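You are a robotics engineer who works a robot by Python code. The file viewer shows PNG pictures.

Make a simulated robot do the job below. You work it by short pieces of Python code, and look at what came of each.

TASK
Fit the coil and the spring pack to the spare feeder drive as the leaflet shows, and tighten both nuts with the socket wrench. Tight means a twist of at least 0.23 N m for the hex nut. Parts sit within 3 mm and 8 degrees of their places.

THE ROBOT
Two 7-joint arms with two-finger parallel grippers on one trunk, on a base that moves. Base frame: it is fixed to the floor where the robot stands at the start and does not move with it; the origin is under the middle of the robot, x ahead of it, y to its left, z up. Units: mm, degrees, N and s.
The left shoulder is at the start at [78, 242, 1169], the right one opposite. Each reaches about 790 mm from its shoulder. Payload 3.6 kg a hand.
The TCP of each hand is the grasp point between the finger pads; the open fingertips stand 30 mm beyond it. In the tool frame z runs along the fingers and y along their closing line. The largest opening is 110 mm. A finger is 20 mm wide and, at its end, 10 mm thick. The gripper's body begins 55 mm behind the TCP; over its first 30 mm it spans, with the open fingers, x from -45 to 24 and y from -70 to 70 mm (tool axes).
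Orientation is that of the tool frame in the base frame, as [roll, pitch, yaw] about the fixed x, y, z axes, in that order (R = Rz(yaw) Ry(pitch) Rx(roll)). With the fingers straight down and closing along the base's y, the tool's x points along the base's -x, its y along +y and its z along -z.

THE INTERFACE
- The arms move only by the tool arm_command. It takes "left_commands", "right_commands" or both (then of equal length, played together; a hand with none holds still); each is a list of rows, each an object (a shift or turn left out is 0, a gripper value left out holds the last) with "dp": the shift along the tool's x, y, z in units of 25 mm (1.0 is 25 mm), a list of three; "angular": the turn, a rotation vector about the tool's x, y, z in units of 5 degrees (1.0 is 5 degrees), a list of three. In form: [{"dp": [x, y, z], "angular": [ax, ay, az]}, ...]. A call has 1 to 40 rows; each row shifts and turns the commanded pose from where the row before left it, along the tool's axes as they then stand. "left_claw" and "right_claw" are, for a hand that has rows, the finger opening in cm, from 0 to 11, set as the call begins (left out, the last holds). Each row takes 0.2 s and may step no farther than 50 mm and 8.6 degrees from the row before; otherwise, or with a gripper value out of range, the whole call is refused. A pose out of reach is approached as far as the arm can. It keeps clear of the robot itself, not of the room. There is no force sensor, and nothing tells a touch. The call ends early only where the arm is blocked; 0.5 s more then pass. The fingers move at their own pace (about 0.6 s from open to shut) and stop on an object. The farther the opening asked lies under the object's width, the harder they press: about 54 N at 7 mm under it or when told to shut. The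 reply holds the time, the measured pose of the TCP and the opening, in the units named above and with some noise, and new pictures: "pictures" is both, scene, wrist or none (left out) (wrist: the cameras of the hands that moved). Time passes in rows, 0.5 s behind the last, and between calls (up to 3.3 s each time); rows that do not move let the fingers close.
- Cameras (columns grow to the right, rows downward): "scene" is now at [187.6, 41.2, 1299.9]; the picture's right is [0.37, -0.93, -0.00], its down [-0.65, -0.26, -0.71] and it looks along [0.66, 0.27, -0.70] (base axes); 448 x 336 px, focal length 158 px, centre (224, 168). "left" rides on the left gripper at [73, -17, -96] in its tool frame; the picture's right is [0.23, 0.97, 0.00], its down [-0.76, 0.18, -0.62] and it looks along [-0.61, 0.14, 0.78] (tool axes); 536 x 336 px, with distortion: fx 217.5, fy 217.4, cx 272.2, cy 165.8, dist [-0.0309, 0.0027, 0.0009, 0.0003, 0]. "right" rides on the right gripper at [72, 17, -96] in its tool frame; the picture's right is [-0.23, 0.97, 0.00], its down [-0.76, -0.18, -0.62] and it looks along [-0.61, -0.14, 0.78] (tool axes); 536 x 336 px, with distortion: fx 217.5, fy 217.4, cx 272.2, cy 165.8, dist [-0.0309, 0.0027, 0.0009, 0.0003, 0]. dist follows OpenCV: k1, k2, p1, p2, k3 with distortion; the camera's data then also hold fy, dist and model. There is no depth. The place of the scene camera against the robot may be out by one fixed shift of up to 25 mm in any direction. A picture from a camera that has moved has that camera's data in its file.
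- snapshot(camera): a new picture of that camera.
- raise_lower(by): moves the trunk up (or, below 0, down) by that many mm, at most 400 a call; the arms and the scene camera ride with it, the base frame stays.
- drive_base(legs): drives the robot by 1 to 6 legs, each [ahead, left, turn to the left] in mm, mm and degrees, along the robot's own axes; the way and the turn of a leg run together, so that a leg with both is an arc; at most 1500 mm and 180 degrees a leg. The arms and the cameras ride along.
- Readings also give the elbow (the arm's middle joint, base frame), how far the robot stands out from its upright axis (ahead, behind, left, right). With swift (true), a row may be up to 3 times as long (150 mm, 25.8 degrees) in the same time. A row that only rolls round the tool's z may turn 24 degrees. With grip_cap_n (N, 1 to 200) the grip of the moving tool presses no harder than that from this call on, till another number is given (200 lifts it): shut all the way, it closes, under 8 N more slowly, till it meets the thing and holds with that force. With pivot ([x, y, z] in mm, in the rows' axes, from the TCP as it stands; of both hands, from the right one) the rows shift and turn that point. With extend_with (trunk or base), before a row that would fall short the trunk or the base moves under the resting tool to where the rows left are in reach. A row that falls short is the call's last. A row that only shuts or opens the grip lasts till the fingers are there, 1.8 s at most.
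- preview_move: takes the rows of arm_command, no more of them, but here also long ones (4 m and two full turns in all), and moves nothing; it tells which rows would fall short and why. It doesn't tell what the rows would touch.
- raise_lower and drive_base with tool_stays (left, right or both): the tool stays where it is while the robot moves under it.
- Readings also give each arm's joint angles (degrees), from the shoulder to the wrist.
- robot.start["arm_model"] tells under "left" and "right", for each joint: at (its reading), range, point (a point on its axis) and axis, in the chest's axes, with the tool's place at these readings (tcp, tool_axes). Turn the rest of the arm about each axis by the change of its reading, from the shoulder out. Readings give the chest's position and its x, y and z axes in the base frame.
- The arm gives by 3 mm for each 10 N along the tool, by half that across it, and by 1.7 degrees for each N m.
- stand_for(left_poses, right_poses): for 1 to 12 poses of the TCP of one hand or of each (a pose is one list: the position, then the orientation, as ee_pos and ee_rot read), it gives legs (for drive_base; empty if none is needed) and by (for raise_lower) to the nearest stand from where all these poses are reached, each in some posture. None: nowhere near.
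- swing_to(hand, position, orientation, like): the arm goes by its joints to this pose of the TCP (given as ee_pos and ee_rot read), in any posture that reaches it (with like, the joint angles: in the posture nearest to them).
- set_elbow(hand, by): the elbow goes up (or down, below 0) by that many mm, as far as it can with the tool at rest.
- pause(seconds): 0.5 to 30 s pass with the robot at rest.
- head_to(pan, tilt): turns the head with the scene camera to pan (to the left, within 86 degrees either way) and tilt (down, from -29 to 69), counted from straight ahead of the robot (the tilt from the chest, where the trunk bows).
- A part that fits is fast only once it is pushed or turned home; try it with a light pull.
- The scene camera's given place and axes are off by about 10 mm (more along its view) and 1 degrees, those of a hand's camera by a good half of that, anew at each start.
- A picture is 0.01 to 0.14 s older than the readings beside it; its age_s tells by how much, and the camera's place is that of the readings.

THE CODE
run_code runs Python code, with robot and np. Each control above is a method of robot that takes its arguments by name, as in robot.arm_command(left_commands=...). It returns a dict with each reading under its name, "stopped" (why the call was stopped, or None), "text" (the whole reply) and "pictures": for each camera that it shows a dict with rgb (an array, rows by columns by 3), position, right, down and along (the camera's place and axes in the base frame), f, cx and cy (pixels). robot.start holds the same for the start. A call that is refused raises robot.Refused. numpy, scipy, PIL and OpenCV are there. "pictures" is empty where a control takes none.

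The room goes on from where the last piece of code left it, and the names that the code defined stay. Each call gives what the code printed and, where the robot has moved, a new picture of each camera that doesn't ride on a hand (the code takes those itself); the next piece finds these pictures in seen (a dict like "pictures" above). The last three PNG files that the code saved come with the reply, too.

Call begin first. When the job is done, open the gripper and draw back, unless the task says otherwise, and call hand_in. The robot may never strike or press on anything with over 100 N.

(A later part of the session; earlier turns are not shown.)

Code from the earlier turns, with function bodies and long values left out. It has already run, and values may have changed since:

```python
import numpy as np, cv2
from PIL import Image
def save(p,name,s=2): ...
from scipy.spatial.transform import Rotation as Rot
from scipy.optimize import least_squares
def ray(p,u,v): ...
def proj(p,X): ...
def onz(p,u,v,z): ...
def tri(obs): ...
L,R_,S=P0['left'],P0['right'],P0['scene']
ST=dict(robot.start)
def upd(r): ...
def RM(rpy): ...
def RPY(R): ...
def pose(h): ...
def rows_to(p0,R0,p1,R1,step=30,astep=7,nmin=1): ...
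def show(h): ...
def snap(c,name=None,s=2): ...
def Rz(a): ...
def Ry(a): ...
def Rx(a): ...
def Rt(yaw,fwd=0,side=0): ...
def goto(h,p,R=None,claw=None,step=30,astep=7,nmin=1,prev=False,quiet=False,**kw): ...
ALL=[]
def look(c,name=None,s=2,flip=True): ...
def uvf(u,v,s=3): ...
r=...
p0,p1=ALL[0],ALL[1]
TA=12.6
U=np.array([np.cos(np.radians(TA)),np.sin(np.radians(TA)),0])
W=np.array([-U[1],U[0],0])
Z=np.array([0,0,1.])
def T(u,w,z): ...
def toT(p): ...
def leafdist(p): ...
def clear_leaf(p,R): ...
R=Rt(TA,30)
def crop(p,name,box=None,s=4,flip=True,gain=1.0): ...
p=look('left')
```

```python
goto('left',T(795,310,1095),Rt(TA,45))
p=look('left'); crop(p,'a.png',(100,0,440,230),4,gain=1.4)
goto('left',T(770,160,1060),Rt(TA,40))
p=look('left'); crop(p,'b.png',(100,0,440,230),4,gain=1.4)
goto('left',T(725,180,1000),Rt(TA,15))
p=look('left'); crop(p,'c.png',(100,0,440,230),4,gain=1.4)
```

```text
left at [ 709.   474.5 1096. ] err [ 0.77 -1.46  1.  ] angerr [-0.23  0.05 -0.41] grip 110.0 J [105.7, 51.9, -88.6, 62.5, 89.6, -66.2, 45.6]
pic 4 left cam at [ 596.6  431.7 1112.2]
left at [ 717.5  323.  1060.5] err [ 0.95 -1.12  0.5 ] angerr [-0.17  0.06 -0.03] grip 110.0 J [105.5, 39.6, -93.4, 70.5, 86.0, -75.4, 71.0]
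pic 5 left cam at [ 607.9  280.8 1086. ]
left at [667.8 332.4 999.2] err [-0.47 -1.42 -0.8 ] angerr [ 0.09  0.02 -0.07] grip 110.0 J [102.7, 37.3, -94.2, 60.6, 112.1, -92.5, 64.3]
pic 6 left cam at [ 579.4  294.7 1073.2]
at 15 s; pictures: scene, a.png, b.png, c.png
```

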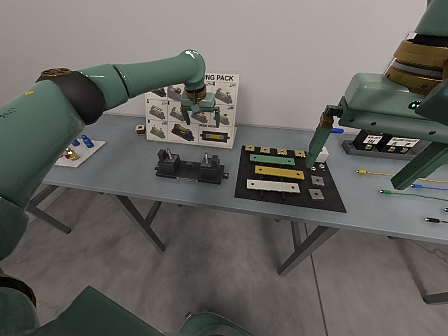

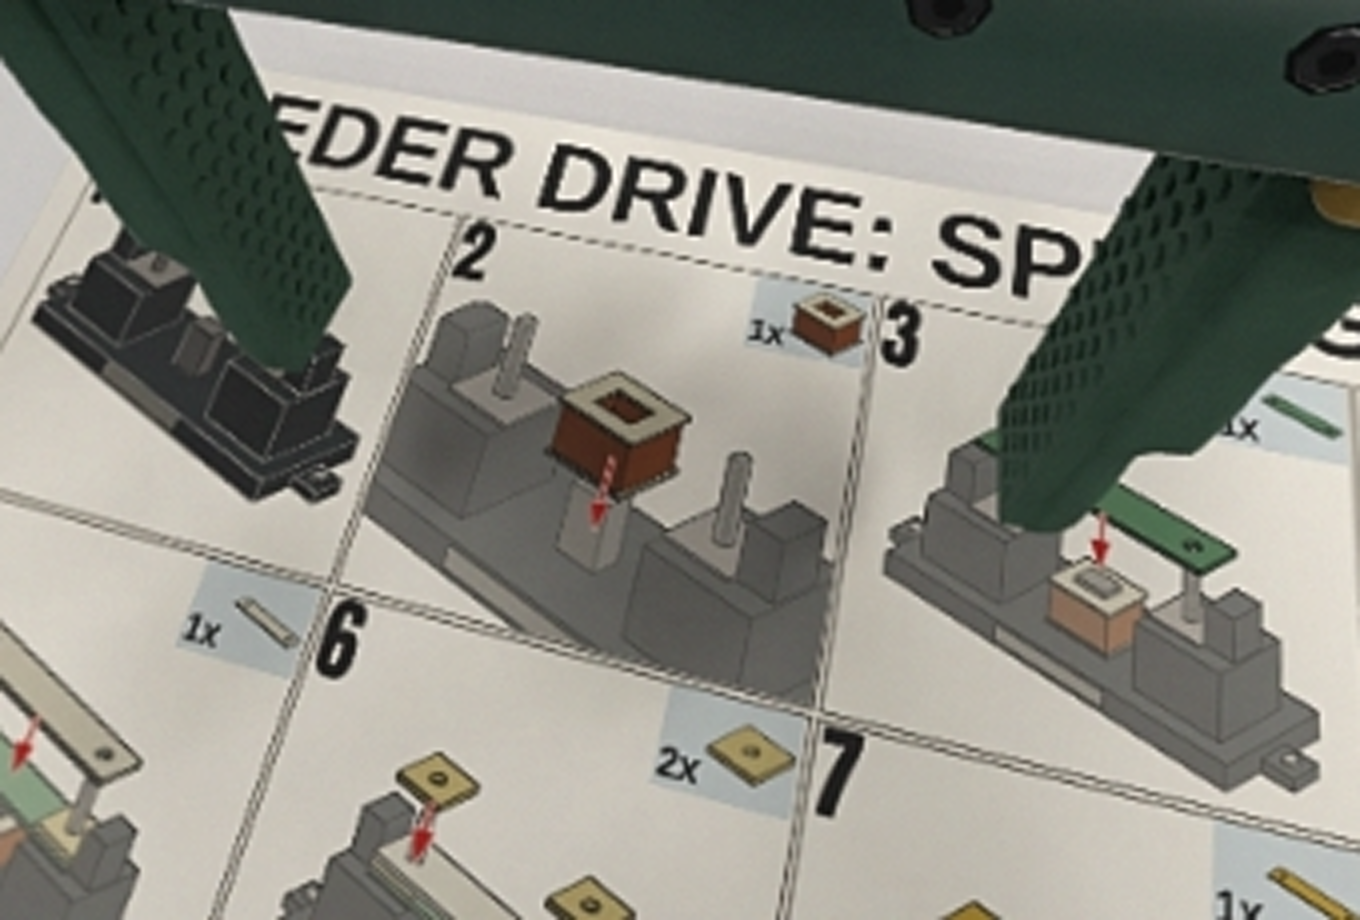

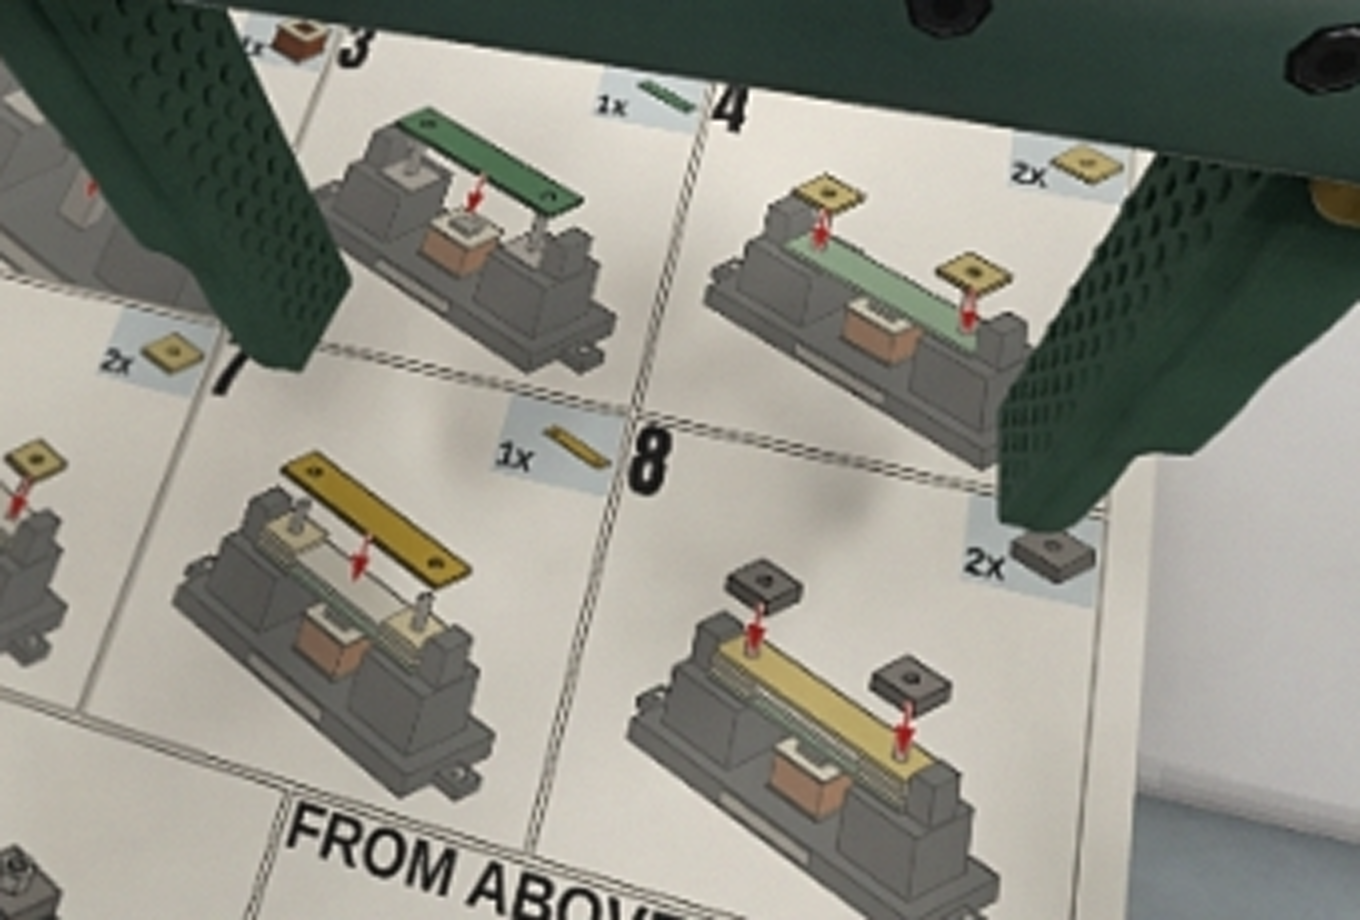

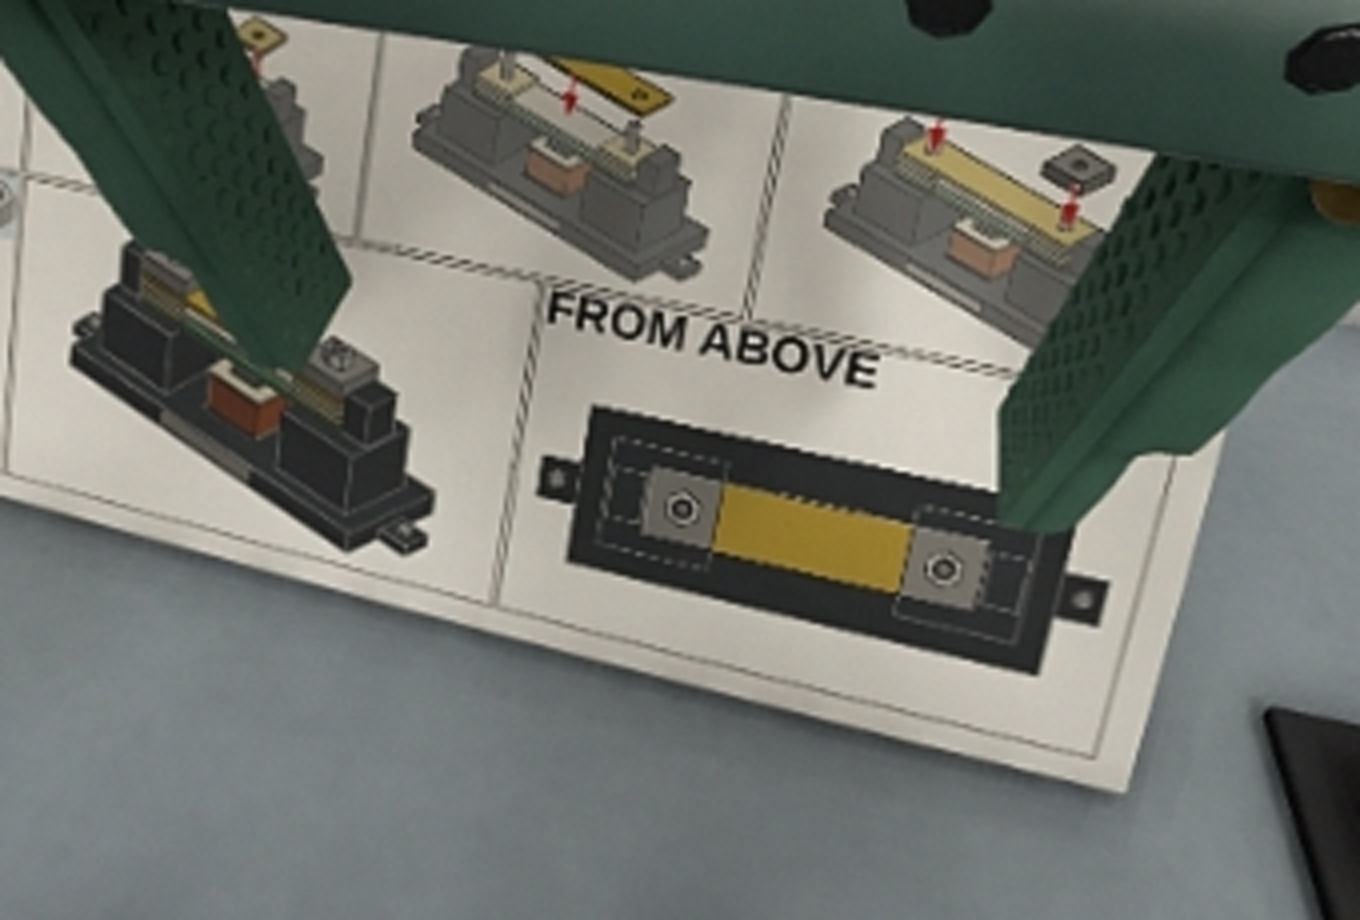

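```python
def settle():
    upd(robot.pause(seconds=0.5))
views=[(T(700,220,1060),Rt(TA+40,15)),(T(690,200,1080),Rt(TA+65,10,-15)),(T(700,300,1070),Rt(TA,25)),(T(700,360,1070),Rt(TA-40,15)),(T(690,380,1090),Rt(TA-60,10,15)),(T(700,300,1080),Rt(TA,40)@Rz(35)),(T(700,280,1080),Rt(TA,40)@Rz(-35)),(T(660,280,1080),Rt(TA,5))]
for p,R in views:
    print('clear',clear_leaf(p,R))
    p0,R0=pose('left')
    r=robot.preview_move(left_commands=rows_to(p0,R0,p,R))
    if 'every row is in reach' not in r['text']: print(r['text']); continue
    goto('left',p,R); settle(); q=look('left')
def montage(ps,name,cols=3,s=1):
    ims=[(p['rgb'][::-1,::-1] if p['cam']!='scene' else cv2.copyMakeBorder(p['rgb'],0,0,0,88,cv2.BORDER_CONSTANT)) for p in ps]
    while len(ims)%cols: ims.append(np.zeros_like(ims[0]))
    m=np.vstack([np.hstack(ims[i:i+cols]) for i in range(0,len(ims),cols)])
    if s!=1: m=cv2.resize(m,None,fx=s,fy=s,interpolation=cv2.INTER_CUBIC)
    Image.fromarray(m).save(name)
montage(ALL[7:],'a.png')
```

```text
clear 77.84305593685865
left at [ 634.6  369.  1061.2] err [-0.55  1.6   1.2 ] angerr [-0.1  -0.29  0.22] grip 110.0 J [113.6, 39.8, -101.8, 64.5, 120.6, -107.5, 110.9]
pic 7 left cam at [ 590.6  283.1 1135.2]
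clear 92.65681906697941
left at [ 629.4  346.2 1078.5] err [-0.35  0.5  -1.5 ] angerr [0.02 0.1  0.02] grip 110.0 J [118.3, 44.3, -104.5, 74.8, 119.0, -97.3, 135.7]
pic 8 left cam at [ 603.7  261.3 1161.1]
clear 113.5011202861544
left at [ 618.7  443.5 1070.8] err [ 1.   -1.98  0.8 ] angerr [ 0.16  0.14 -0.02] grip 110.0 J [110.3, 58.8, -92.8, 78.2, 107.9, -91.3, 59.8]
pic 9 left cam at [ 519.7  404.7 1125.7]
clear 82.86600327880835
left at [ 603.   504.3 1068.9] err [-1.61  0.27 -1.1 ] angerr [-0.39  0.09 -0.3 ] grip 110.0 J [108.2, 55.1, -87.3, 51.5, 129.7, -106.7, 3.2]
pic 10 left cam at [ 510.8  533.3 1142.3]
clear 99.33952816751922
left at [ 590.9  521.2 1091.7] err [ 0.41 -0.17  1.7 ] angerr [ 0.07 -0.07  0.02] grip 110.0 J [110.0, 60.9, -85.7, 64.7, 117.7, -105.1, -9.4]
pic 11 left cam at [ 501.8  557.  1164.9]
clear 105.15762792278058
left at [ 615.4  444.8 1081.2] err [-2.3  -0.68  1.2 ] angerr [0.23 0.06 0.03] grip 110.0 J [104.1, 66.4, -86.7, 92.1, 88.8, -79.0, 29.5]
pic 12 left cam at [ 498.8  446.8 1109.7]
clear 105.15762792278058
left at [ 623.4  427.1 1077.6] err [ 1.34  1.14 -2.4 ] angerr [-0.07 -0.16  0.47] grip 110.0 J [104.9, 64.1, -87.8, 92.3, 88.0, -79.6, 103.0]
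pic 13 left cam at [ 540.8  352.  1119.5]
clear 158.06270996805168
left at [ 584.7  417.8 1080.6] err [1.68 0.57 0.6 ] angerr [-0.31  0.03 -0.63] grip 110.0 J [110.9, 52.1, -89.9, 68.6, 131.6, -119.1, 68.9]
pic 14 left cam at [ 509.   384.  1168.3]
at 33 s; pictures: scene, a.png
```

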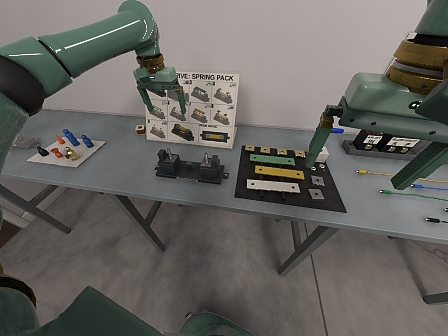

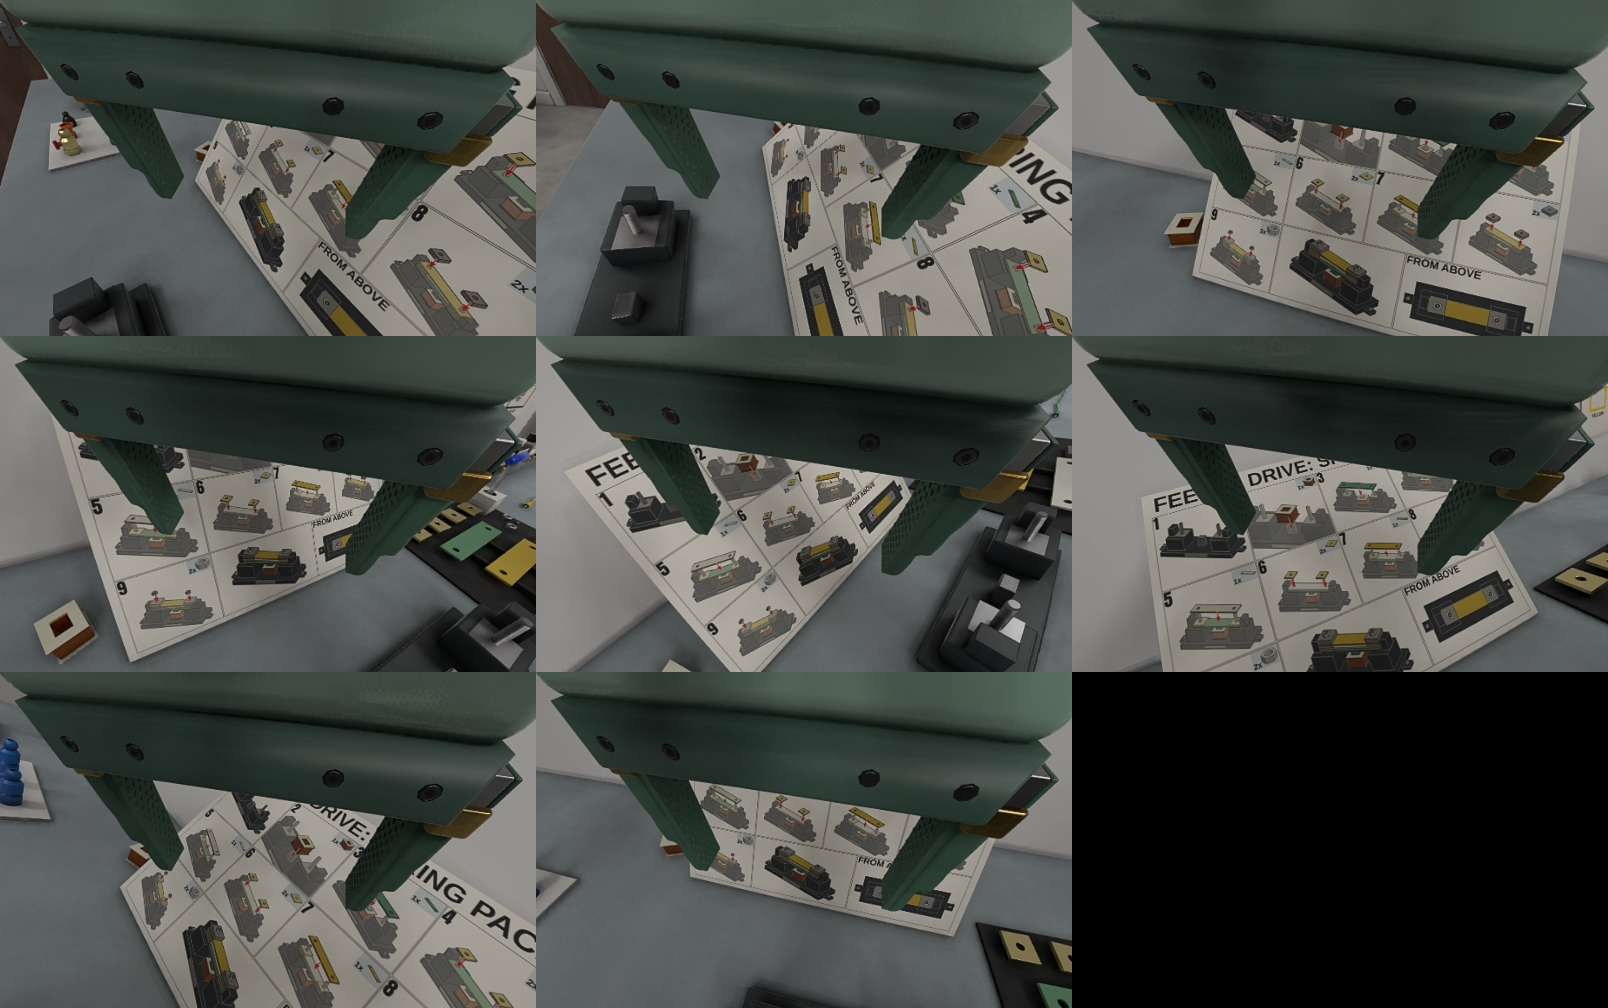

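```python
def camR(p): return np.array([p['right'],p['down'],p['along']],float).T
for p in ALL[7:12]:
    print(p['tR'].T@(p['position']-p['tp']), RPY(p['tR'].T@camR(p)))
CAL={'left':np.zeros(6),'right':np.zeros(6),'scene':np.zeros(6)}
def cal(p,x=None):
    x=CAL[p['cam']] if x is None else x
    Rc=Rot.from_matrix(camR(p)).as_matrix(); q=dict(p)
    q['position']=np.array(p['position'])+Rc@x[:3]
    Rn=Rc@Rot.from_rotvec(np.radians(x[3:6])).as_matrix()
    q['right'],q['down'],q['along']=Rn[:,0],Rn[:,1],Rn[:,2]
    return q
# gripper mask from the variation between pictures
def gripmask(ps):
    A=np.array([p['rgb'].astype(float) for p in ps])
    g=(A[...,1]-A[...,0]>6)&(A.max(-1)<130)&(A[...,1]>=A[...,2])|(A.max(-1)<40)
    m=(g.mean(0)>0.6).astype(np.uint8)
    m[200:]=1
    return cv2.dilate(m,np.ones((7,7)))>0
MASK={'left':gripmask(ALL)}
LO=T(742,480,856); LX=-W; LY=(U*0.58+Z)/np.hypot(.58,1)
def rect(p,O,X,Y,nx,ny,res,mask=None):
    gx,gy=np.meshgrid(np.arange(nx)*res,np.arange(ny)*res)
    Pts=O+gx.reshape(-1,1)*X+gy.reshape(-1,1)*Y
    uv=proj(p,Pts).astype(np.float32).reshape(ny,nx,2)
    d=((Pts-p['position'])@p['along']).reshape(ny,nx)
    dd=np.linalg.norm(Pts-p['position'],axis=1).reshape(ny,nx)
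    im=cv2.remap(p['rgb'],uv[...,0],uv[...,1],cv2.INTER_CUBIC)
    ok=np.ones(p['rgb'].shape[:2],np.uint8) if mask is None else (~mask).astype(np.uint8)
    ok=(cv2.remap(ok,uv[...,0],uv[...,1],cv2.INTER_NEAREST)>0)&(d>0.45*dd)
    im[~(d>0.45*dd)]=0
    return im,ok
LO2=LO+LY*320
RE=[rect(cal(p),LO2,LX,-LY,640,460,0.7,MASK['left']) for p in ALL]
ims=[r[0]*r[1][...,None] for r in RE]+[np.zeros_like(RE[0][0])]
Image.fromarray(np.vstack([np.hstack(ims[i:i+4]) for i in range(0,16,4)])).resize((1600,1150)).save('a.png')
```

```text
[ 72.51 -17.11 -95.81] [-38.62   0.01  76.89]
[ 72.97 -18.58 -95.16] [-38.67   0.01  76.94]
[ 72.29 -16.07 -94.69] [-38.59  -0.08  76.97]
[ 72.84 -17.14 -95.53] [-38.56   0.24  76.88]
[ 73.87 -17.94 -95.16] [-38.47  -0.04  76.7 ]
at 33 s; pictures: a.png
```

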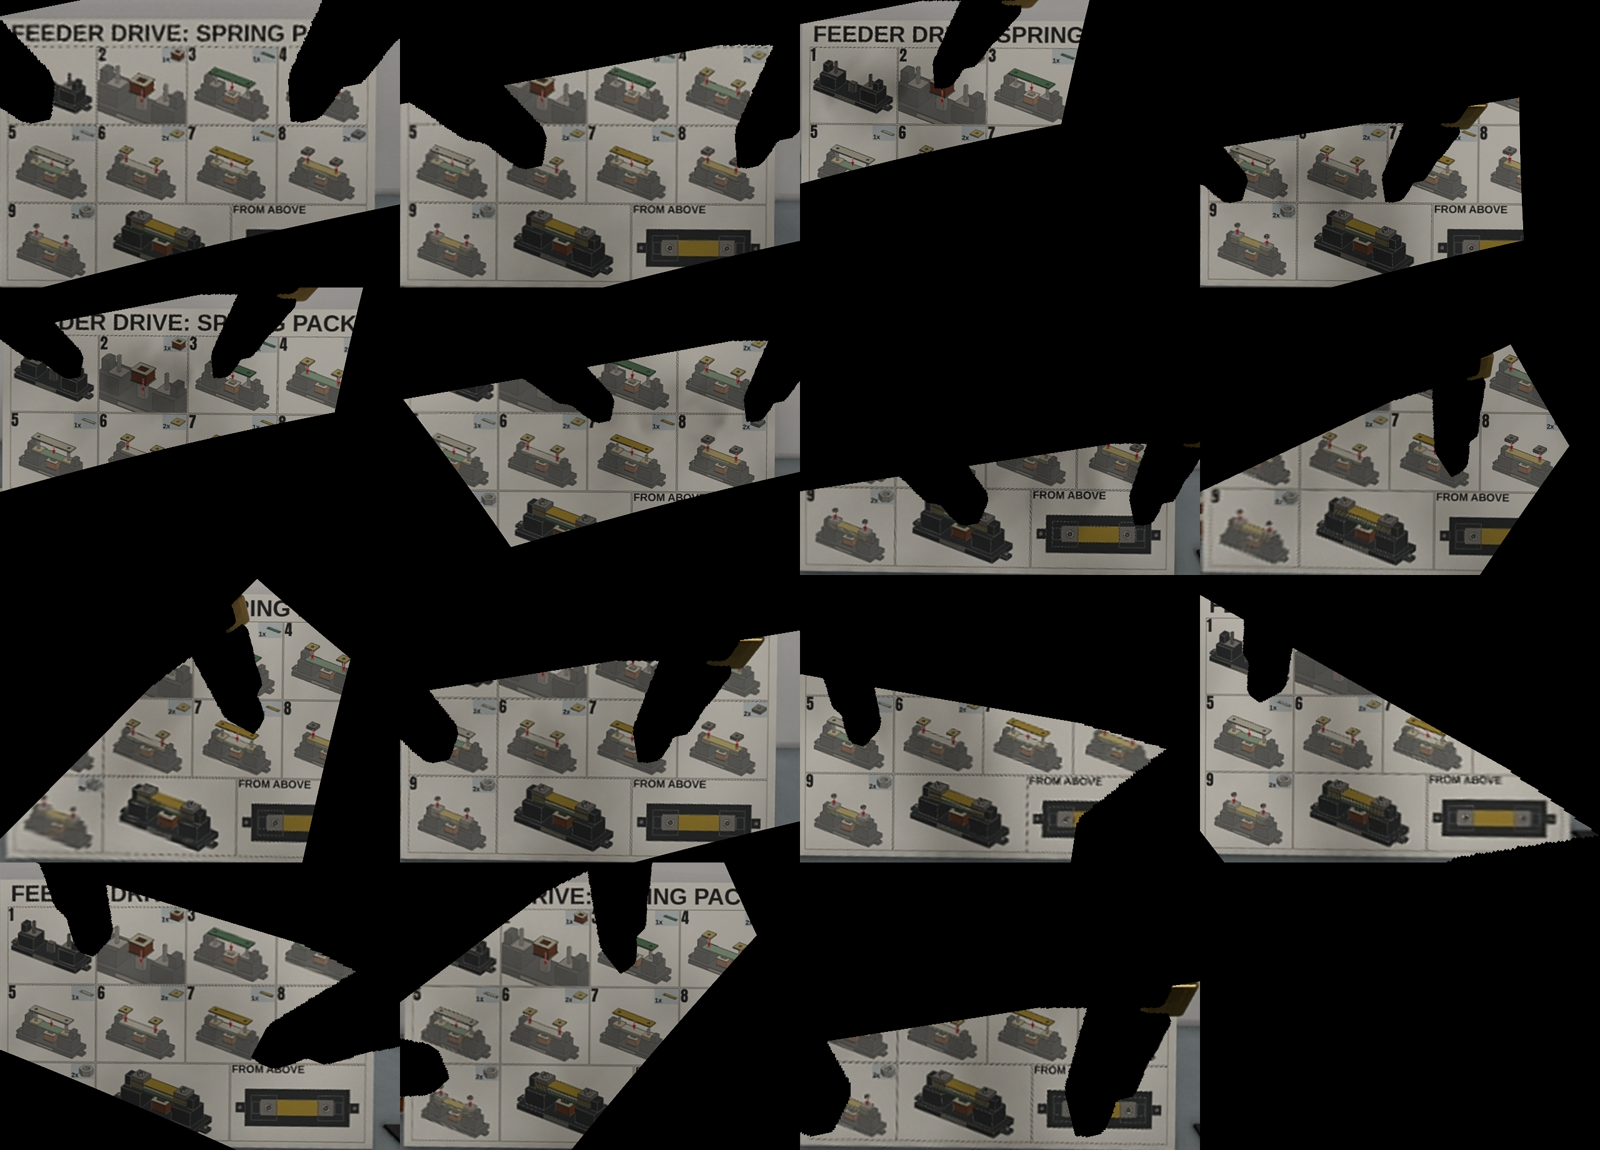

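```python
def gray(im): return cv2.GaussianBlur(cv2.cvtColor(im,cv2.COLOR_RGB2GRAY).astype(np.float32),(0,0),1.0)
def subpix(m):
    _,mx,_,(x,y)=cv2.minMaxLoc(m)
    if x in(0,m.shape[1]-1) or y in(0,m.shape[0]-1): return None
    n=m[y-1:y+2,x-1:x+2].astype(float)
    g=np.array([(n[1,2]-n[1,0])/2,(n[2,1]-n[0,1])/2]);H=np.array([[n[1,2]-2*n[1,1]+n[1,0],(n[2,2]-n[2,0]-n[0,2]+n[0,0])/4],[0,n[2,1]-2*n[1,1]+n[0,1]]]);H[1,0]=H[0,1]
    if np.max(np.linalg.eigvalsh(H))>-0.003: return None
    d=-np.linalg.solve(H,g)
    if np.abs(d).max()>1: return None
    return x+d[0],y+d[1],mx
def tracks(ps,O,X,Y,refs,sr=14,hw=16,res=0.7):
    cps=[cal(p) for p in ps]
    RE=[rect(p,O,X,Y,640,460,res,MASK[p['cam']]) for p in cps]
    G=[gray(r[0]) for r in RE]
    OK=[cv2.erode(r[1].astype(np.uint8),np.ones((2*hw+5,2*hw+5)),borderValue=0)>0 for r in RE]
    obs=[];pts=[];taken=np.zeros((460,640),np.uint8)
    for ri in refs:
        m=(OK[ri]&(taken==0)).astype(np.uint8); m[:,570:]=0; m[:40]=0; m[:,:32]=0;m[425:]=0
        c=cv2.goodFeaturesToTrack(G[ri],200,0.03,20,mask=m,blockSize=15)
        if c is None: continue
        for x,y in c[:,0].astype(int):
            t=G[ri][y-hw:y+hw+1,x-hw:x+hw+1];o=[]
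            for j in range(len(ps)):
                if not OK[j][y,x]: continue
                w=G[j][y-hw-sr:y+hw+sr+1,x-hw-sr:x+hw+sr+1]
                if w.shape!=(2*(hw+sr)+1,)*2: continue
                s=subpix(cv2.matchTemplate(w,t,cv2.TM_CCOEFF_NORMED))
                if s is None or s[2]<0.85: continue
                P=O+X*(x+s[0]-sr)*res+Y*(y+s[1]-sr)*res
                o.append((j,len(pts),*proj(cps[j],P)[0]))
            if len(o)>=3:
                obs+=o;pts.append(O+X*x*res+Y*y*res);cv2.circle(taken,(int(x),int(y)),18,1,-1)
    return np.array(obs),np.array(pts)
obs,pts=tracks(ALL,LO2,LX,-LY,[1,12,4,5,6,0]); print(len(obs),len(pts))
def rays(p,uv):
    K=np.array([[p['f'],0,p['cx']],[0,p['fy'],p['cy']],[0,0,1]])
    xy=cv2.undistortPoints(np.array(uv,float).reshape(-1,1,2),K,np.array(p['dist'],float))[:,0]
    d=np.c_[xy,np.ones(len(xy))]@camR(p).T
    return d/np.linalg.norm(d,axis=1,keepdims=True)
def ba_res(cps,obs,ret=False):
    j=obs[:,0].astype(int);k=obs[:,1].astype(int);n=k.max()+1
    D=np.zeros((len(obs),3));Oo=np.zeros((len(obs),3))
    for i,p in enumerate(cps):
        m=j==i
        if m.any(): D[m]=rays(p,obs[m,2:]);Oo[m]=p['position']
    M=np.eye(3)-D[:,:,None]*D[:,None,:]
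    A=np.zeros((n,3,3));b=np.zeros((n,3));np.add.at(A,k,M);np.add.at(b,k,(M@Oo[...,None])[...,0])
    X=np.linalg.solve(A+1e-9*np.eye(3),b[...,None])[...,0]
    r=np.zeros((len(obs),2))
    for i,p in enumerate(cps):
        m=j==i
        if m.any(): r[m]=proj(p,X[k[m]])-obs[m,2:]
    return (r,X) if ret else r.ravel()
mp=np.mean([p['tR'].T@(p['position']-p['tp']) for p in ALL],0); mR=Rot.from_matrix([p['tR'].T@camR(p) for p in ALL]).mean().as_matrix()
print(mp,np.std([p['tR'].T@(p['position']-p['tp']) for p in ALL],0))
def fromtcp(p):
    q=dict(p);q['position']=p['tp']+p['tR']@mp;Rn=p['tR']@mR;q['right'],q['down'],q['along']=Rn.T;return q
for nm,f in [('cam',lambda p:p),('tcp',fromtcp)]:
    ps=[f(p) for p in ALL]
    s=least_squares(lambda x:ba_res([cal(p,x) for p in ps],obs),np.zeros(6),loss='soft_l1',f_scale=0.3)
    print(nm,s.x,'rms',np.sqrt(np.mean(s.fun**2)),'med',np.median(np.abs(s.fun)),'before',np.sqrt(np.mean(ba_res(ps,obs)**2)))
```

```text
918 128
[ 72.39 -17.16 -95.45] [0.8  0.77 0.74]
cam [-2.19  3.8   4.53  0.35 -0.29 -0.15] rms 0.538457070910718 med 0.3075678331390179 before 1.488677986763137
tcp [-5.65  1.72  2.93  0.09  0.17  0.14] rms 0.5964330294295228 med 0.31412131218951345 before 1.4716028172328233
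at 33 s; pictures: none, as the robot has not moved
```

```python
from scipy.sparse import lil_matrix
def fullba(ps,obs,x0,sp=0.6,sa=0.15,spx=0.2):
    n=len(ps)
    def f(x):
        cps=[cal(cal(p,x[:6]),x[6+6*i:12+6*i]) for i,p in enumerate(ps)]
        d=x[6:].reshape(n,6)
        return np.r_[ba_res(cps,obs)/spx,(d[:,:3]/sp).ravel(),(d[:,3:]/sa).ravel()]
    s=least_squares(f,np.r_[x0,np.zeros(6*n)],loss='soft_l1',f_scale=2.0,max_nfev=15)
    C=np.linalg.inv(s.jac.T@s.jac)
    return s,np.sqrt(np.diag(C))[:6]
for nm,f in [('cam',lambda p:p),('tcp',fromtcp)]:
    ps=[f(p) for p in ALL]
    s,sd=fullba(ps,obs,np.array([-3,3,4,.2,0,0]))
    print(nm,s.x[:6],sd,'px rms',np.sqrt(np.mean(s.fun[:2*len(obs)]**2))*0.2)
    d=s.x[6:].reshape(-1,6);print(d,d.std(0))
print(np.array([np.r_[camR(p).T@(fromtcp(p)['position']-p['position']),np.degrees(Rot.from_matrix(camR(p).T@camR(fromtcp(p))).as_rotvec())] for p in ALL]))
```

```text
cam [-2.23  2.2   3.76  0.21 -0.31 -0.06] [0.49 0.69 0.68 0.08 0.1  0.1 ] px rms 0.28115551471892386
[[-0.22 -0.75  1.38  0.03 -0.01  0.03]
 [-0.04 -0.25  0.35  0.06 -0.05 -0.03]
 [ 0.11  0.19 -0.52 -0.01 -0.02 -0.04]
 [-0.   -0.22  0.76 -0.11 -0.01  0.08]
 [-0.21  0.83  0.14  0.01  0.02 -0.12]
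 [-0.3   0.36 -0.6   0.   -0.13  0.08]
 [ 0.21 -0.67  0.53  0.1  -0.17 -0.01]
 [-0.36  0.22  0.25 -0.04  0.05 -0.  ]
 [-0.04  0.4  -0.14 -0.07  0.18 -0.06]
 [ 0.2   0.53 -0.28  0.1   0.04 -0.06]
 [-0.12  0.02  0.2  -0.01 -0.1  -0.04]
 [-0.26  0.37 -0.48 -0.11  0.02  0.02]
 [ 0.09 -0.57  0.11  0.04 -0.    0.02]
 [ 0.54 -0.58 -1.39  0.03  0.1   0.07]
 [ 0.43  0.04 -0.28 -0.03  0.09  0.05]] [0.26 0.47 0.63 0.06 0.09 0.06]
tcp [-3.02  2.07  3.3   0.16 -0.27 -0.1 ] [0.5  0.67 0.68 0.08 0.1  0.1 ] px rms 0.2808747114382779
[[ 0.46 -0.49  0.66  0.02  0.04 -0.01]
 [ 0.56  1.28 -0.43 -0.01  0.11  0.1 ]
 [ 0.95  0.25 -0.73  0.01 -0.1  -0.01]
 [-0.72 -0.54  0.01  0.04 -0.2  -0.04]
 [-1.09  0.42 -0.34  0.07  0.07 -0.08]
 [-0.3  -0.53  0.29 -0.09 -0.03  0.06]
 [-0.05 -0.26  0.25  0.04 -0.06  0.01]
 [ 0.09  0.29 -0.29 -0.05  0.05  0.03]
 [-0.46 -0.5  -0.63 -0.1   0.1  -0.  ]
 [ 1.02  0.3   0.47  0.08 -0.06 -0.02]
 [-0.13  0.04  0.39  0.02  0.04  0.12]
 [-0.73 -0.31 -0.63  0.03  0.08 -0.13]
 [-0.34 -0.19  1.26  0.04 -0.03 -0.01]
 [ 0.24  0.08  0.08  0.05 -0.08 -0.02]
 [ 0.53  0.47 -0.12 -0.16  0.04  0.  ]] [0.6  0.48 0.53 0.07 0.08 0.06]
[[-1.07 -0.42  0.79 -0.02 -0.02  0.07]
 [-0.74 -1.74  0.91 -0.   -0.14 -0.12]
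 [-1.15 -0.06 -0.15 -0.05  0.14 -0.01]
 [ 0.61  0.3   0.62 -0.16  0.18  0.11]
 [ 0.88  0.57  0.34 -0.05 -0.05 -0.03]
 [ 0.15  1.23 -0.83  0.12 -0.11  0.02]
 [ 0.41 -0.48  0.27  0.04 -0.14 -0.03]
 [-0.07 -0.15  0.34  0.07 -0.   -0.03]
 [ 1.25  0.87  0.33  0.11  0.04 -0.07]
 [-1.04  0.21 -0.81  0.04  0.11 -0.03]
 [-0.12  0.29  0.33  0.01 -0.18 -0.16]
 [ 0.42  1.45  0.78 -0.09 -0.09  0.15]
 [ 0.2  -0.06 -0.93 -0.02  0.05  0.05]
 [ 0.62 -1.26 -1.84 -0.1   0.15  0.06]
 [-0.37 -0.74 -0.14  0.12  0.06  0.03]]
at 33 s; pictures: none, as the robot has not moved
```

```python
MOUNT={'left':(mp,mR)}
def avgpose(p):
    if p['cam'] not in MOUNT: return p
    mp,mR=MOUNT[p['cam']]
    q=dict(p);q['position']=(p['tp']+p['tR']@mp+p['position'])/2
    Rn=Rot.from_matrix([p['tR']@mR,camR(p)]).mean().as_matrix();q['right'],q['down'],q['along']=Rn.T;return q
s,sd=fullba([avgpose(p) for p in ALL],obs,np.array([-3,3,4,.2,0,0]),sp=0.4,sa=0.06,spx=0.28); print(s.x[:6],sd, s.x[6:].reshape(-1,6).std(0))
CAL['left']=s.x[:6].copy()
def C(p): return cal(avgpose(ALL[p] if isinstance(p,int) else p))
for uv in [(490,753),(842,825),(208,695),(1280,905),(590,935),(760,1005)]:
    print(uv,toT(onz(S,uv[0]/3,uv[1]/3,0)))
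r=upd(robot.head_to(pan=10,tilt=69)); save(r['pictures']['scene'],'a.png',3); S2=r['pictures']['scene']
print(ST['stands out'])
```

```text
[-2.52  2.28  3.5   0.17 -0.29 -0.11] [0.36 0.48 0.45 0.05 0.06 0.07] [0.32 0.34 0.45 0.03 0.05 0.04]
(490, 753) [520.87 523.56   0.  ]
(842, 825) [ 507.37 -347.66    0.  ]
(208, 695) [ 534.58 1359.32    0.  ]
(1280, 905) [  511.   -1243.88     0.  ]
(590, 935) [230.28 174.71   0.  ]
(760, 1005) [ 187.82 -169.48    0.  ]
[626.0, 270.0, 532.0, 418.0]
at 34 s; pictures: scene, a.png
```

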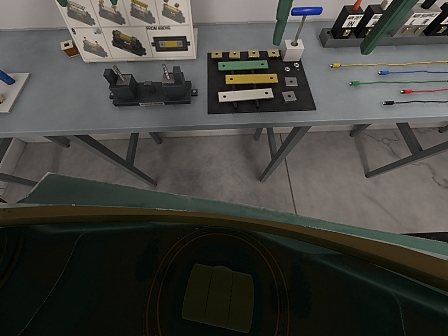

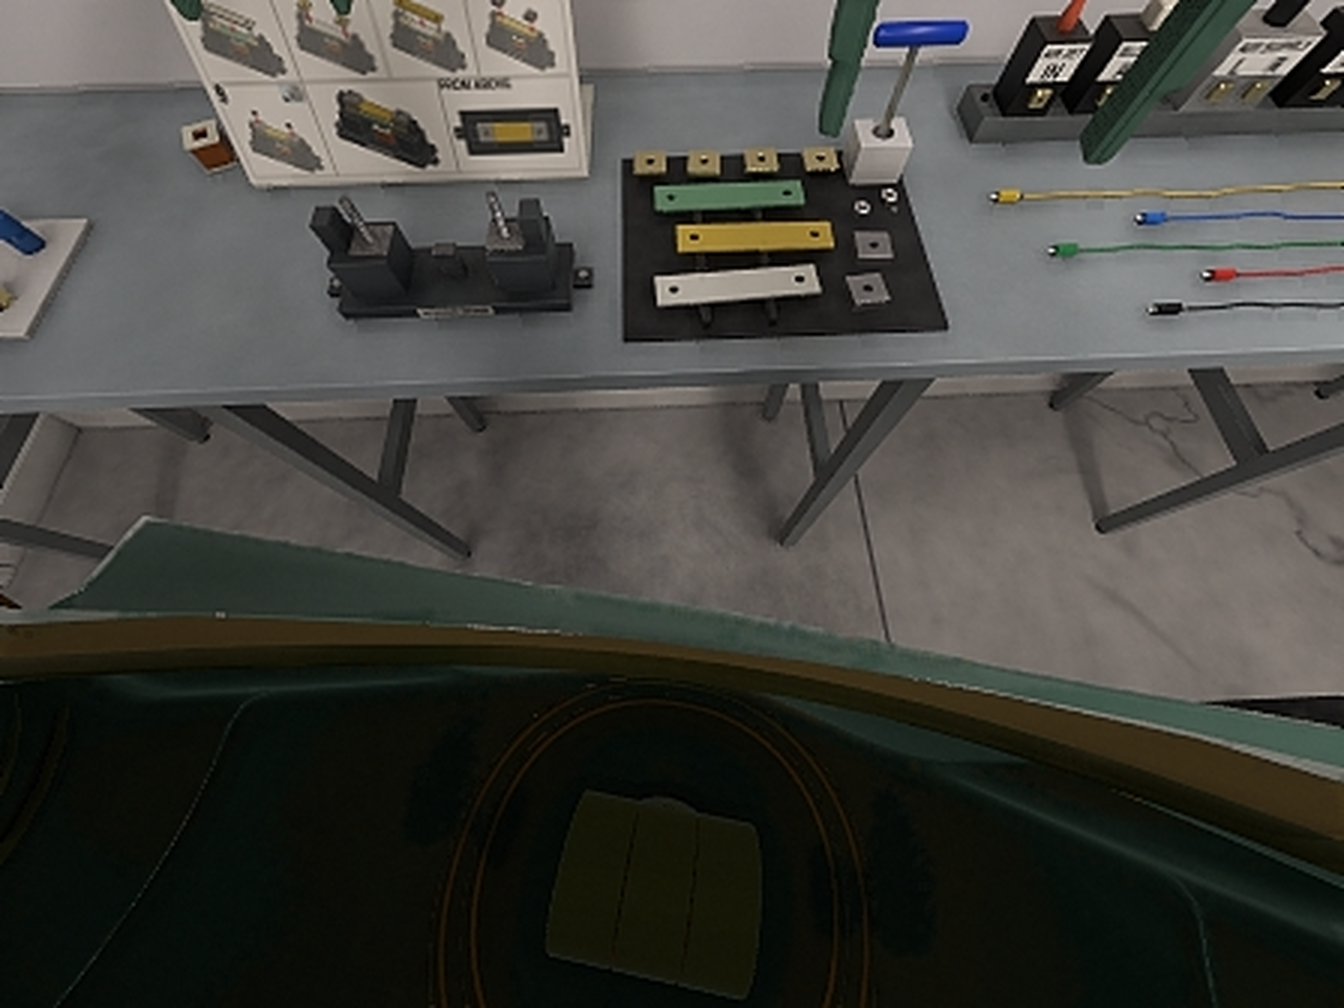

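```python
goto('left',[400,283,1166],Rt(0))
r=upd(robot.head_to(pan=0,tilt=45))
r=upd(robot.drive_base(legs=[[0,0,12.5],[0,200,0],[115,0,0]])); print(r['text'])
save(r['pictures']['scene'],'a.png',3)
print(toT([*ST['robot x, y, heading'][:2],0]))
```

```text
left at [ 399.6  282.4 1167.4] err [-0.4 -0.6  1.4] angerr [ 0.5 -0.1  0.1] grip 110.0 J [138.4, 59.9, -101.2, 114.6, 163.5, -129.1, 102.3]
time_s: 41.9
left_ee_pos: [397.5, 583.8, 1168.1]
left_ee_rot: [179.7, 0.1, -167.6]
left_grip_width: 110.0
left_joint angles: [138.4, 60.0, -101.2, 114.5, 163.5, -129.2, 102.2]
left_elbow: [178.5, 752.2, 1281.0]
right_ee_pos: [479.7, 228.0, 1144.3]
right_ee_rot: [180.0, 0.0, -167.8]
right_grip_width: 110.0
right_joint angles: [131.0, 27.2, -96.2, 108.3, -95.5, 108.9, -135.6]
right_elbow: [462.5, -58.6, 1320.7]
trunk travel left (down, up): [-287.0, 476.0]
robot x, y, heading: [66.4, 225.4, 12.4]
stands out: [463.0, 317.0, 567.0, 418.0]
chest position: [123.9, 231.7, 1174.4]
chest axes: [[0.9646, 0.2103, -0.1592], [-0.213, 0.977, -0.0001], [0.1555, 0.034, 0.9872]]
head pan, tilt: [0.1, 45.1]
[113.97 205.49   0.  ]
at 42 s; pictures: scene, a.png
```

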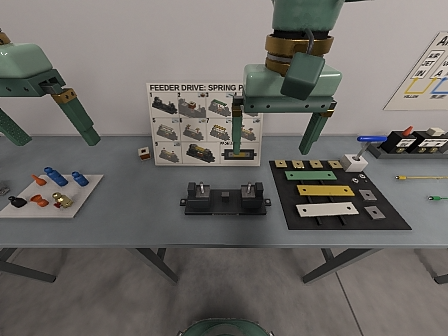

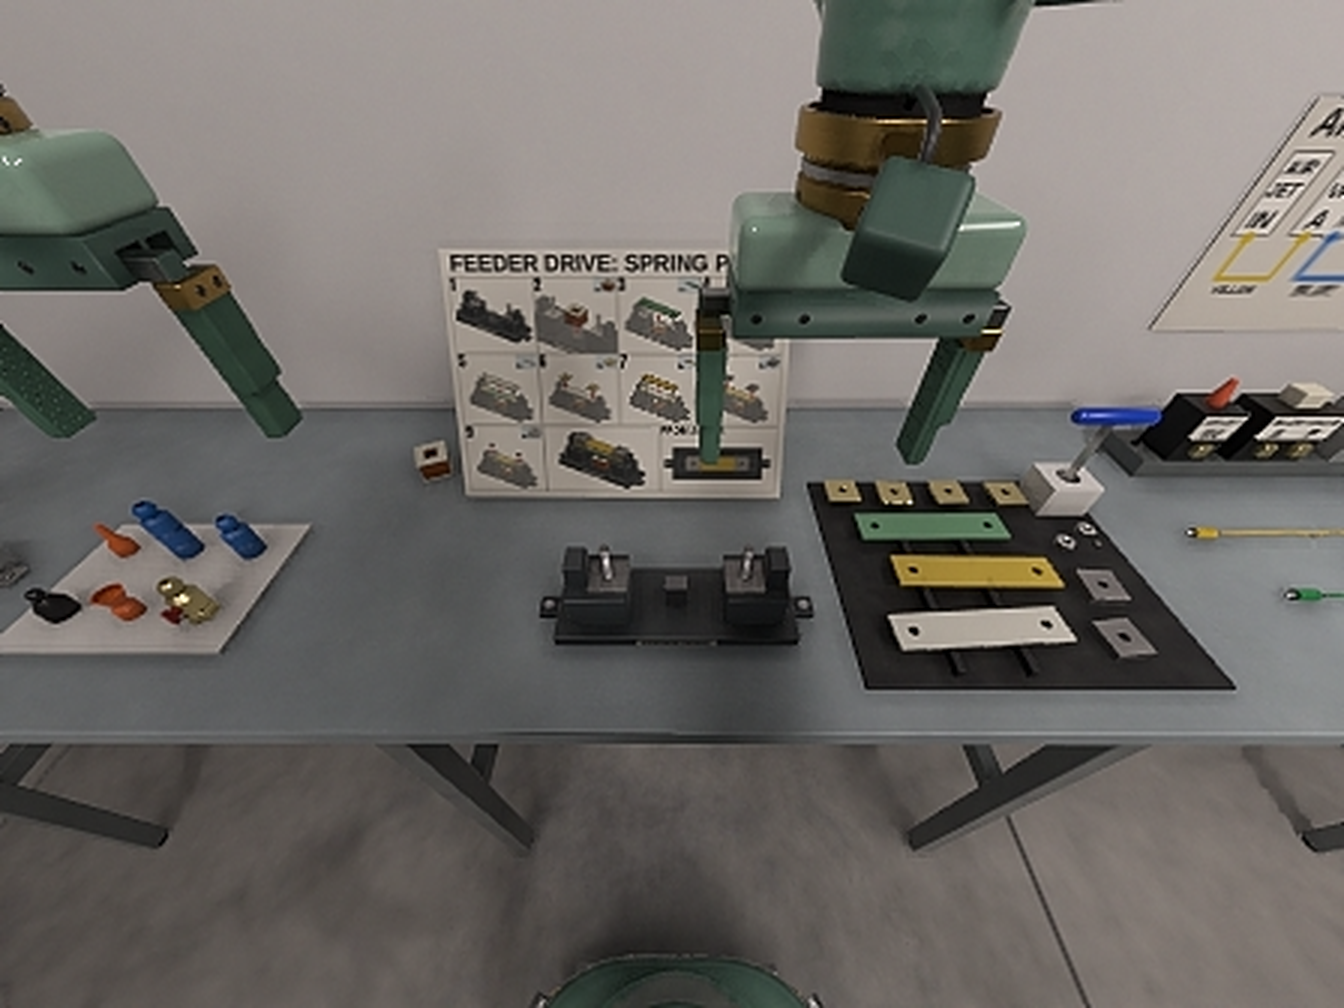

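```python
CMD={h:pose(h) for h in('left','right')}
def mv(h,p=None,R=None,claw=None,step=30,astep=7,nmin=1,quiet=False,check=True,**kw):
    p0,R0=CMD[h]
    p=p0 if p is None else np.array(p,float); R=R0 if R is None else R
    rows=rows_to(p0,R0,p,R,step,astep,nmin)
    if check and (np.linalg.norm(p-p0)>15 or np.trace(R0.T@R)<2.97):
        pr=rows_to(p0,R0,p,R,step,astep,nmin) if len(rows)<=40 else rows_to(p0,R0,p,R,60,10)
        r=robot.preview_move(**{h+'_commands':pr})
        if 'every row is in reach' not in r['text']: raise RuntimeError(r['text'])
    a=dict(kw)
    if claw is not None: a[h+'_claw']=claw/10
    for i in range(0,len(rows),40):
        r=upd(robot.arm_command(**{h+'_commands':rows[i:i+40]},**a))
        if r.get('stopped'):
            CMD[h]=pose(h); print(r['text']); raise RuntimeError('stopped')
    CMD[h]=(p,R)
    if not quiet: rep(h)
    return r
def rep(h):
    p,R=CMD[h];p1,R1=pose(h)
    print(h,'T',toT(p1),'err',toT(p1-p),'ang',toT(np.degrees(Rot.from_matrix(R1@R.T).as_rotvec())),'grip',ST[h+'_grip_width'],'J',np.round(ST[h+'_joint angles']).astype(int))
def look(c,name=None,s=2,flip=True,quiet=True):
    p=dict(robot.snapshot(camera=c)['pictures'][c]); 
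    if c!='scene':
        p['tp'],p['tR']=pose(c); p['cp'],p['cR']=CMD[c]; p['J']=ST[c+'_joint angles']; p['grip']=ST[c+'_grip_width']
    p['cam']=c; ALL.append(p); p['id']=len(ALL)-1
    if name: crop(p,name,None,s,flip and c!='scene')
    print('pic',p['id'],c)
    return p
n0=len(ALL)
views=[(T(680,200,1090),Rt(TA,30)),(T(740,180,1060),Rt(TA,35)),(T(700,160,1060),Rt(TA+35,20)),(T(690,150,1080),Rt(TA+55,10,-15)),(T(700,250,1080),Rt(TA,40)@Rz(-30)),(T(700,250,1080),Rt(TA,40)@Rz(35)),(T(700,270,1070),Rt(TA-40,15)),(T(690,280,1080),Rt(TA-65,10,15)),(T(690,200,1040),Rt(TA,5)),(T(640,220,1110),Rt(TA,45))]
for p,R in views:
    try:
        assert clear_leaf(p,R)>50
        mv('right',p,R); settle(); q=look('right')
    except RuntimeError as e: print(e)
montage(ALL[n0:],'a.png')
```

```text
right T [ 679.4   200.52 1087.8 ] err [-0.6   0.52 -2.2 ] ang [ 0.09  0.1  -0.05] grip 110.0 J [ 123    9 -105   89 -122   87 -124]
pic 15 right
right T [ 739.79  180.06 1058.  ] err [-0.21  0.06 -2.  ] ang [-0.08 -0.    0.04] grip 110.0 J [ 118    9 -108   80 -126   79 -126]
pic 16 right
right T [ 702.79  158.92 1059.7 ] err [ 2.79 -1.08 -0.3 ] ang [ 0.25 -0.19 -0.47] grip 110.0 J [ 126   15 -119   83  -87   65 -172]
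pic 17 right
right hand would fall short: row 1, 2, 3, 4 (row 1: joint 7 at its end (1 is at the shoulder); short by 6.0 mm and 6.0 degrees; another posture of the arm reaches the last pose; with extend_with the robot looks for a place from which the rows are in reach)
right T [ 700.84  251.47 1078.7 ] err [ 0.84  1.47 -1.3 ] ang [-0.11 -0.18  0.06] grip 110.0 J [ 134   -7 -126   83 -108   64 -136]
pic 18 right
right T [ 700.57  250.3  1078.6 ] err [ 0.57  0.3  -1.4 ] ang [ 0.31  0.22 -0.22] grip 110.0 J [ 130   -4 -120   83 -116   70  -73]
pic 19 right
right T [ 699.13  269.99 1068.1 ] err [-0.87 -0.01 -1.9 ] ang [-0.05 -0.22  0.23] grip 110.0 J [ 121  -22 -121   36  -94  103 -121]
pic 20 right
right T [ 690.17  281.22 1080.3 ] err [0.17 1.22 0.3 ] ang [-0.14 -0.17  0.12] grip 110.0 J [ 125  -13 -114   56  -96   90  -79]
pic 21 right
right T [ 690.52  202.13 1037.1 ] err [ 0.52  2.13 -2.9 ] ang [0.1  0.2  0.41] grip 110.0 J [ 120    0 -115   63  -90   91 -152]
pic 22 right
right T [ 637.42  220.36 1109.1 ] err [-2.58  0.36 -0.9 ] ang [-0.07  0.2   0.03] grip 110.0 J [ 140    3 -117  104 -123   76  -97]
pic 23 right
at 61 s; pictures: scene, a.png
```

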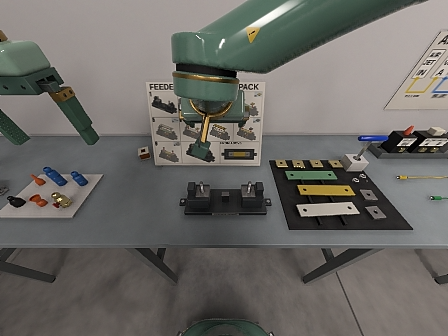

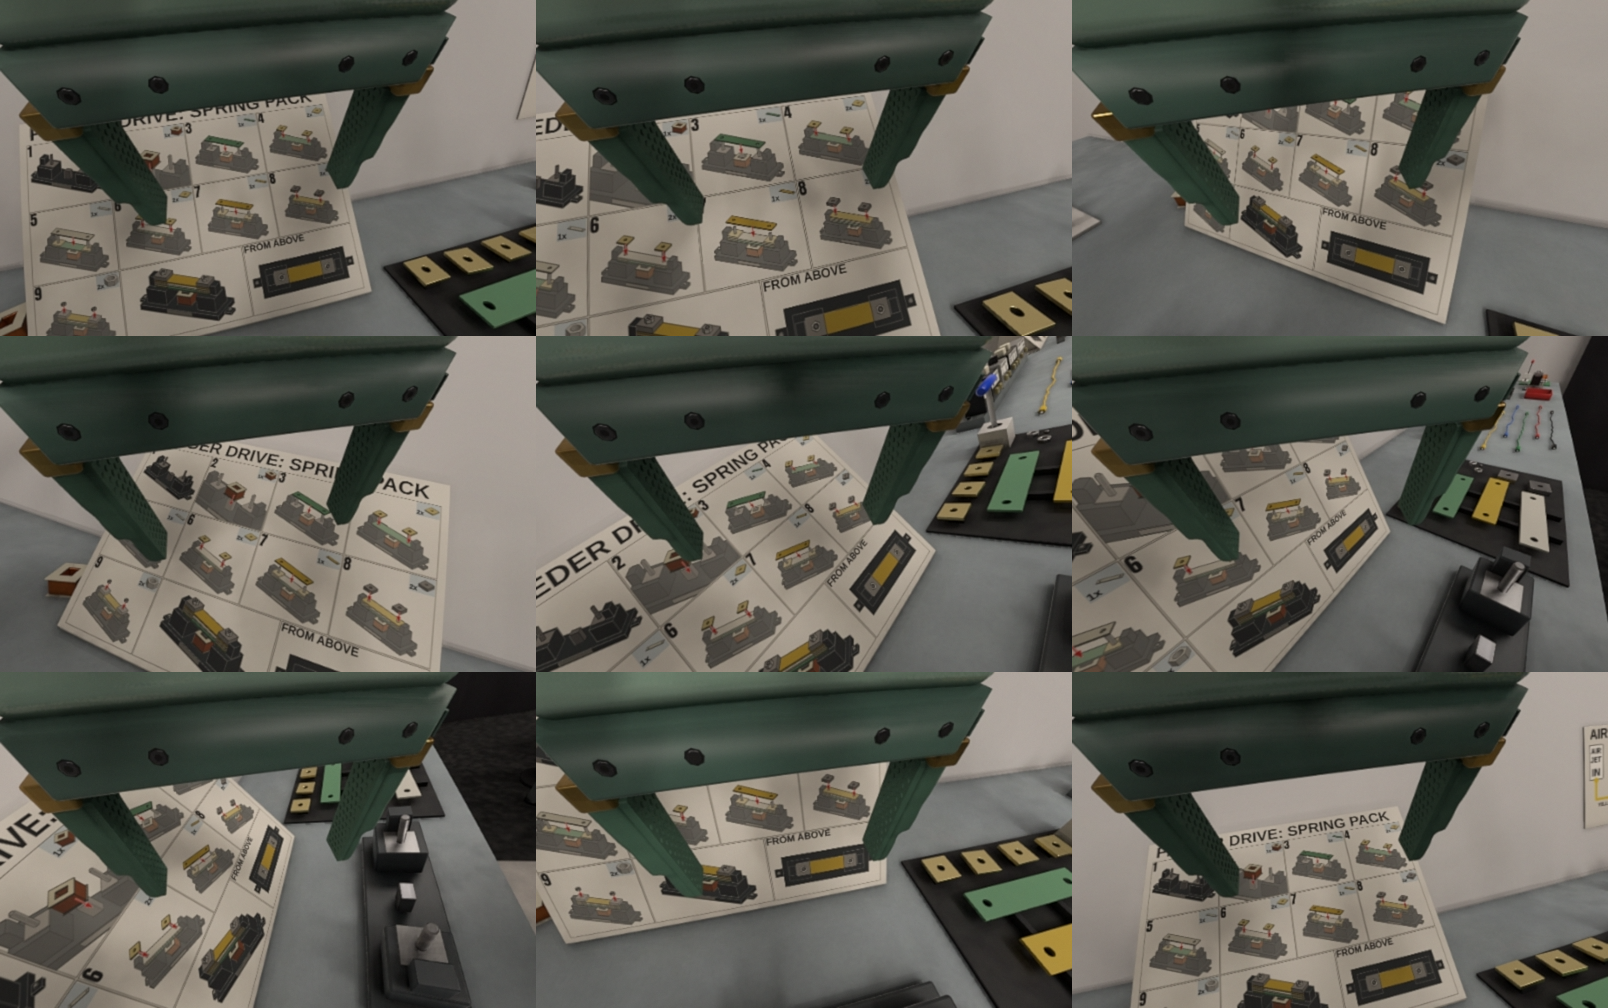

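```python
RP=ALL[15:24]; LP=ALL[:15]
MASK['right']=gripmask(RP)
mpL=np.mean([p['tR'].T@(p['position']-p['tp']) for p in LP],0); mpR=np.mean([p['tR'].T@(p['position']-p['tp']) for p in RP],0)
mRR=Rot.from_matrix([p['tR'].T@camR(p) for p in RP]).mean().as_matrix()
print(mpL,mpR,RPY(MOUNT['left'][1]),RPY(mRR))
MOUNT['right']=(mpR,mRR)
PS=[avgpose(p) for p in LP+RP]
obs,pts=tracks(PS,LO2,LX,-LY,[1,12,4,5,6,0],sr=15); print(len(obs),len(pts),(obs[:,0]>=15).sum())
def f(x,ret=False):
    cps=[cal(p,x[:6] if p['cam']=='left' else x[6:12]) for p in PS]
    return ba_res(cps,obs,ret)
s=least_squares(f,np.r_[CAL['left'],np.zeros(6)],loss='soft_l1',f_scale=0.4);print(s.x,np.sqrt(np.mean(s.fun**2)))
def f2(x):
    cps=[]
    for p in PS:
        q=cal(p,x[:6] if p['cam']=='left' else x[6:12])
        if p['cam']=='left':
            Rb=Rz(x[14]);q['position']=Rb@q['position']+[x[12],x[13],0];q['right'],q['down'],q['along']=(Rb@camR(q)).T
        cps.append(q)
    return ba_res(cps,obs)
s2=least_squares(f2,np.r_[s.x,0,0,0],loss='soft_l1',f_scale=0.4);print(s2.x,np.sqrt(np.mean(s2.fun**2)))
```

```text
[ 72.39 -17.16 -95.45] [ 73.39  16.75 -95.17] [-38.56  -0.01  76.87] [-38.53  -0.03 103.15]
1614 158 628
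[-3.82  2.92  3.75  0.23 -0.11  0.03 -7.03 -2.35  0.12  0.18  0.28 -0.38] 0.5734921446265472
[-3.75  2.83  3.59  0.23 -0.1   0.02 -6.39 -2.35  0.33  0.17  0.07 -0.28 -1.63  3.91 -0.32] 0.5658453769759645
at 61 s; pictures: none, as the robot has not moved
```

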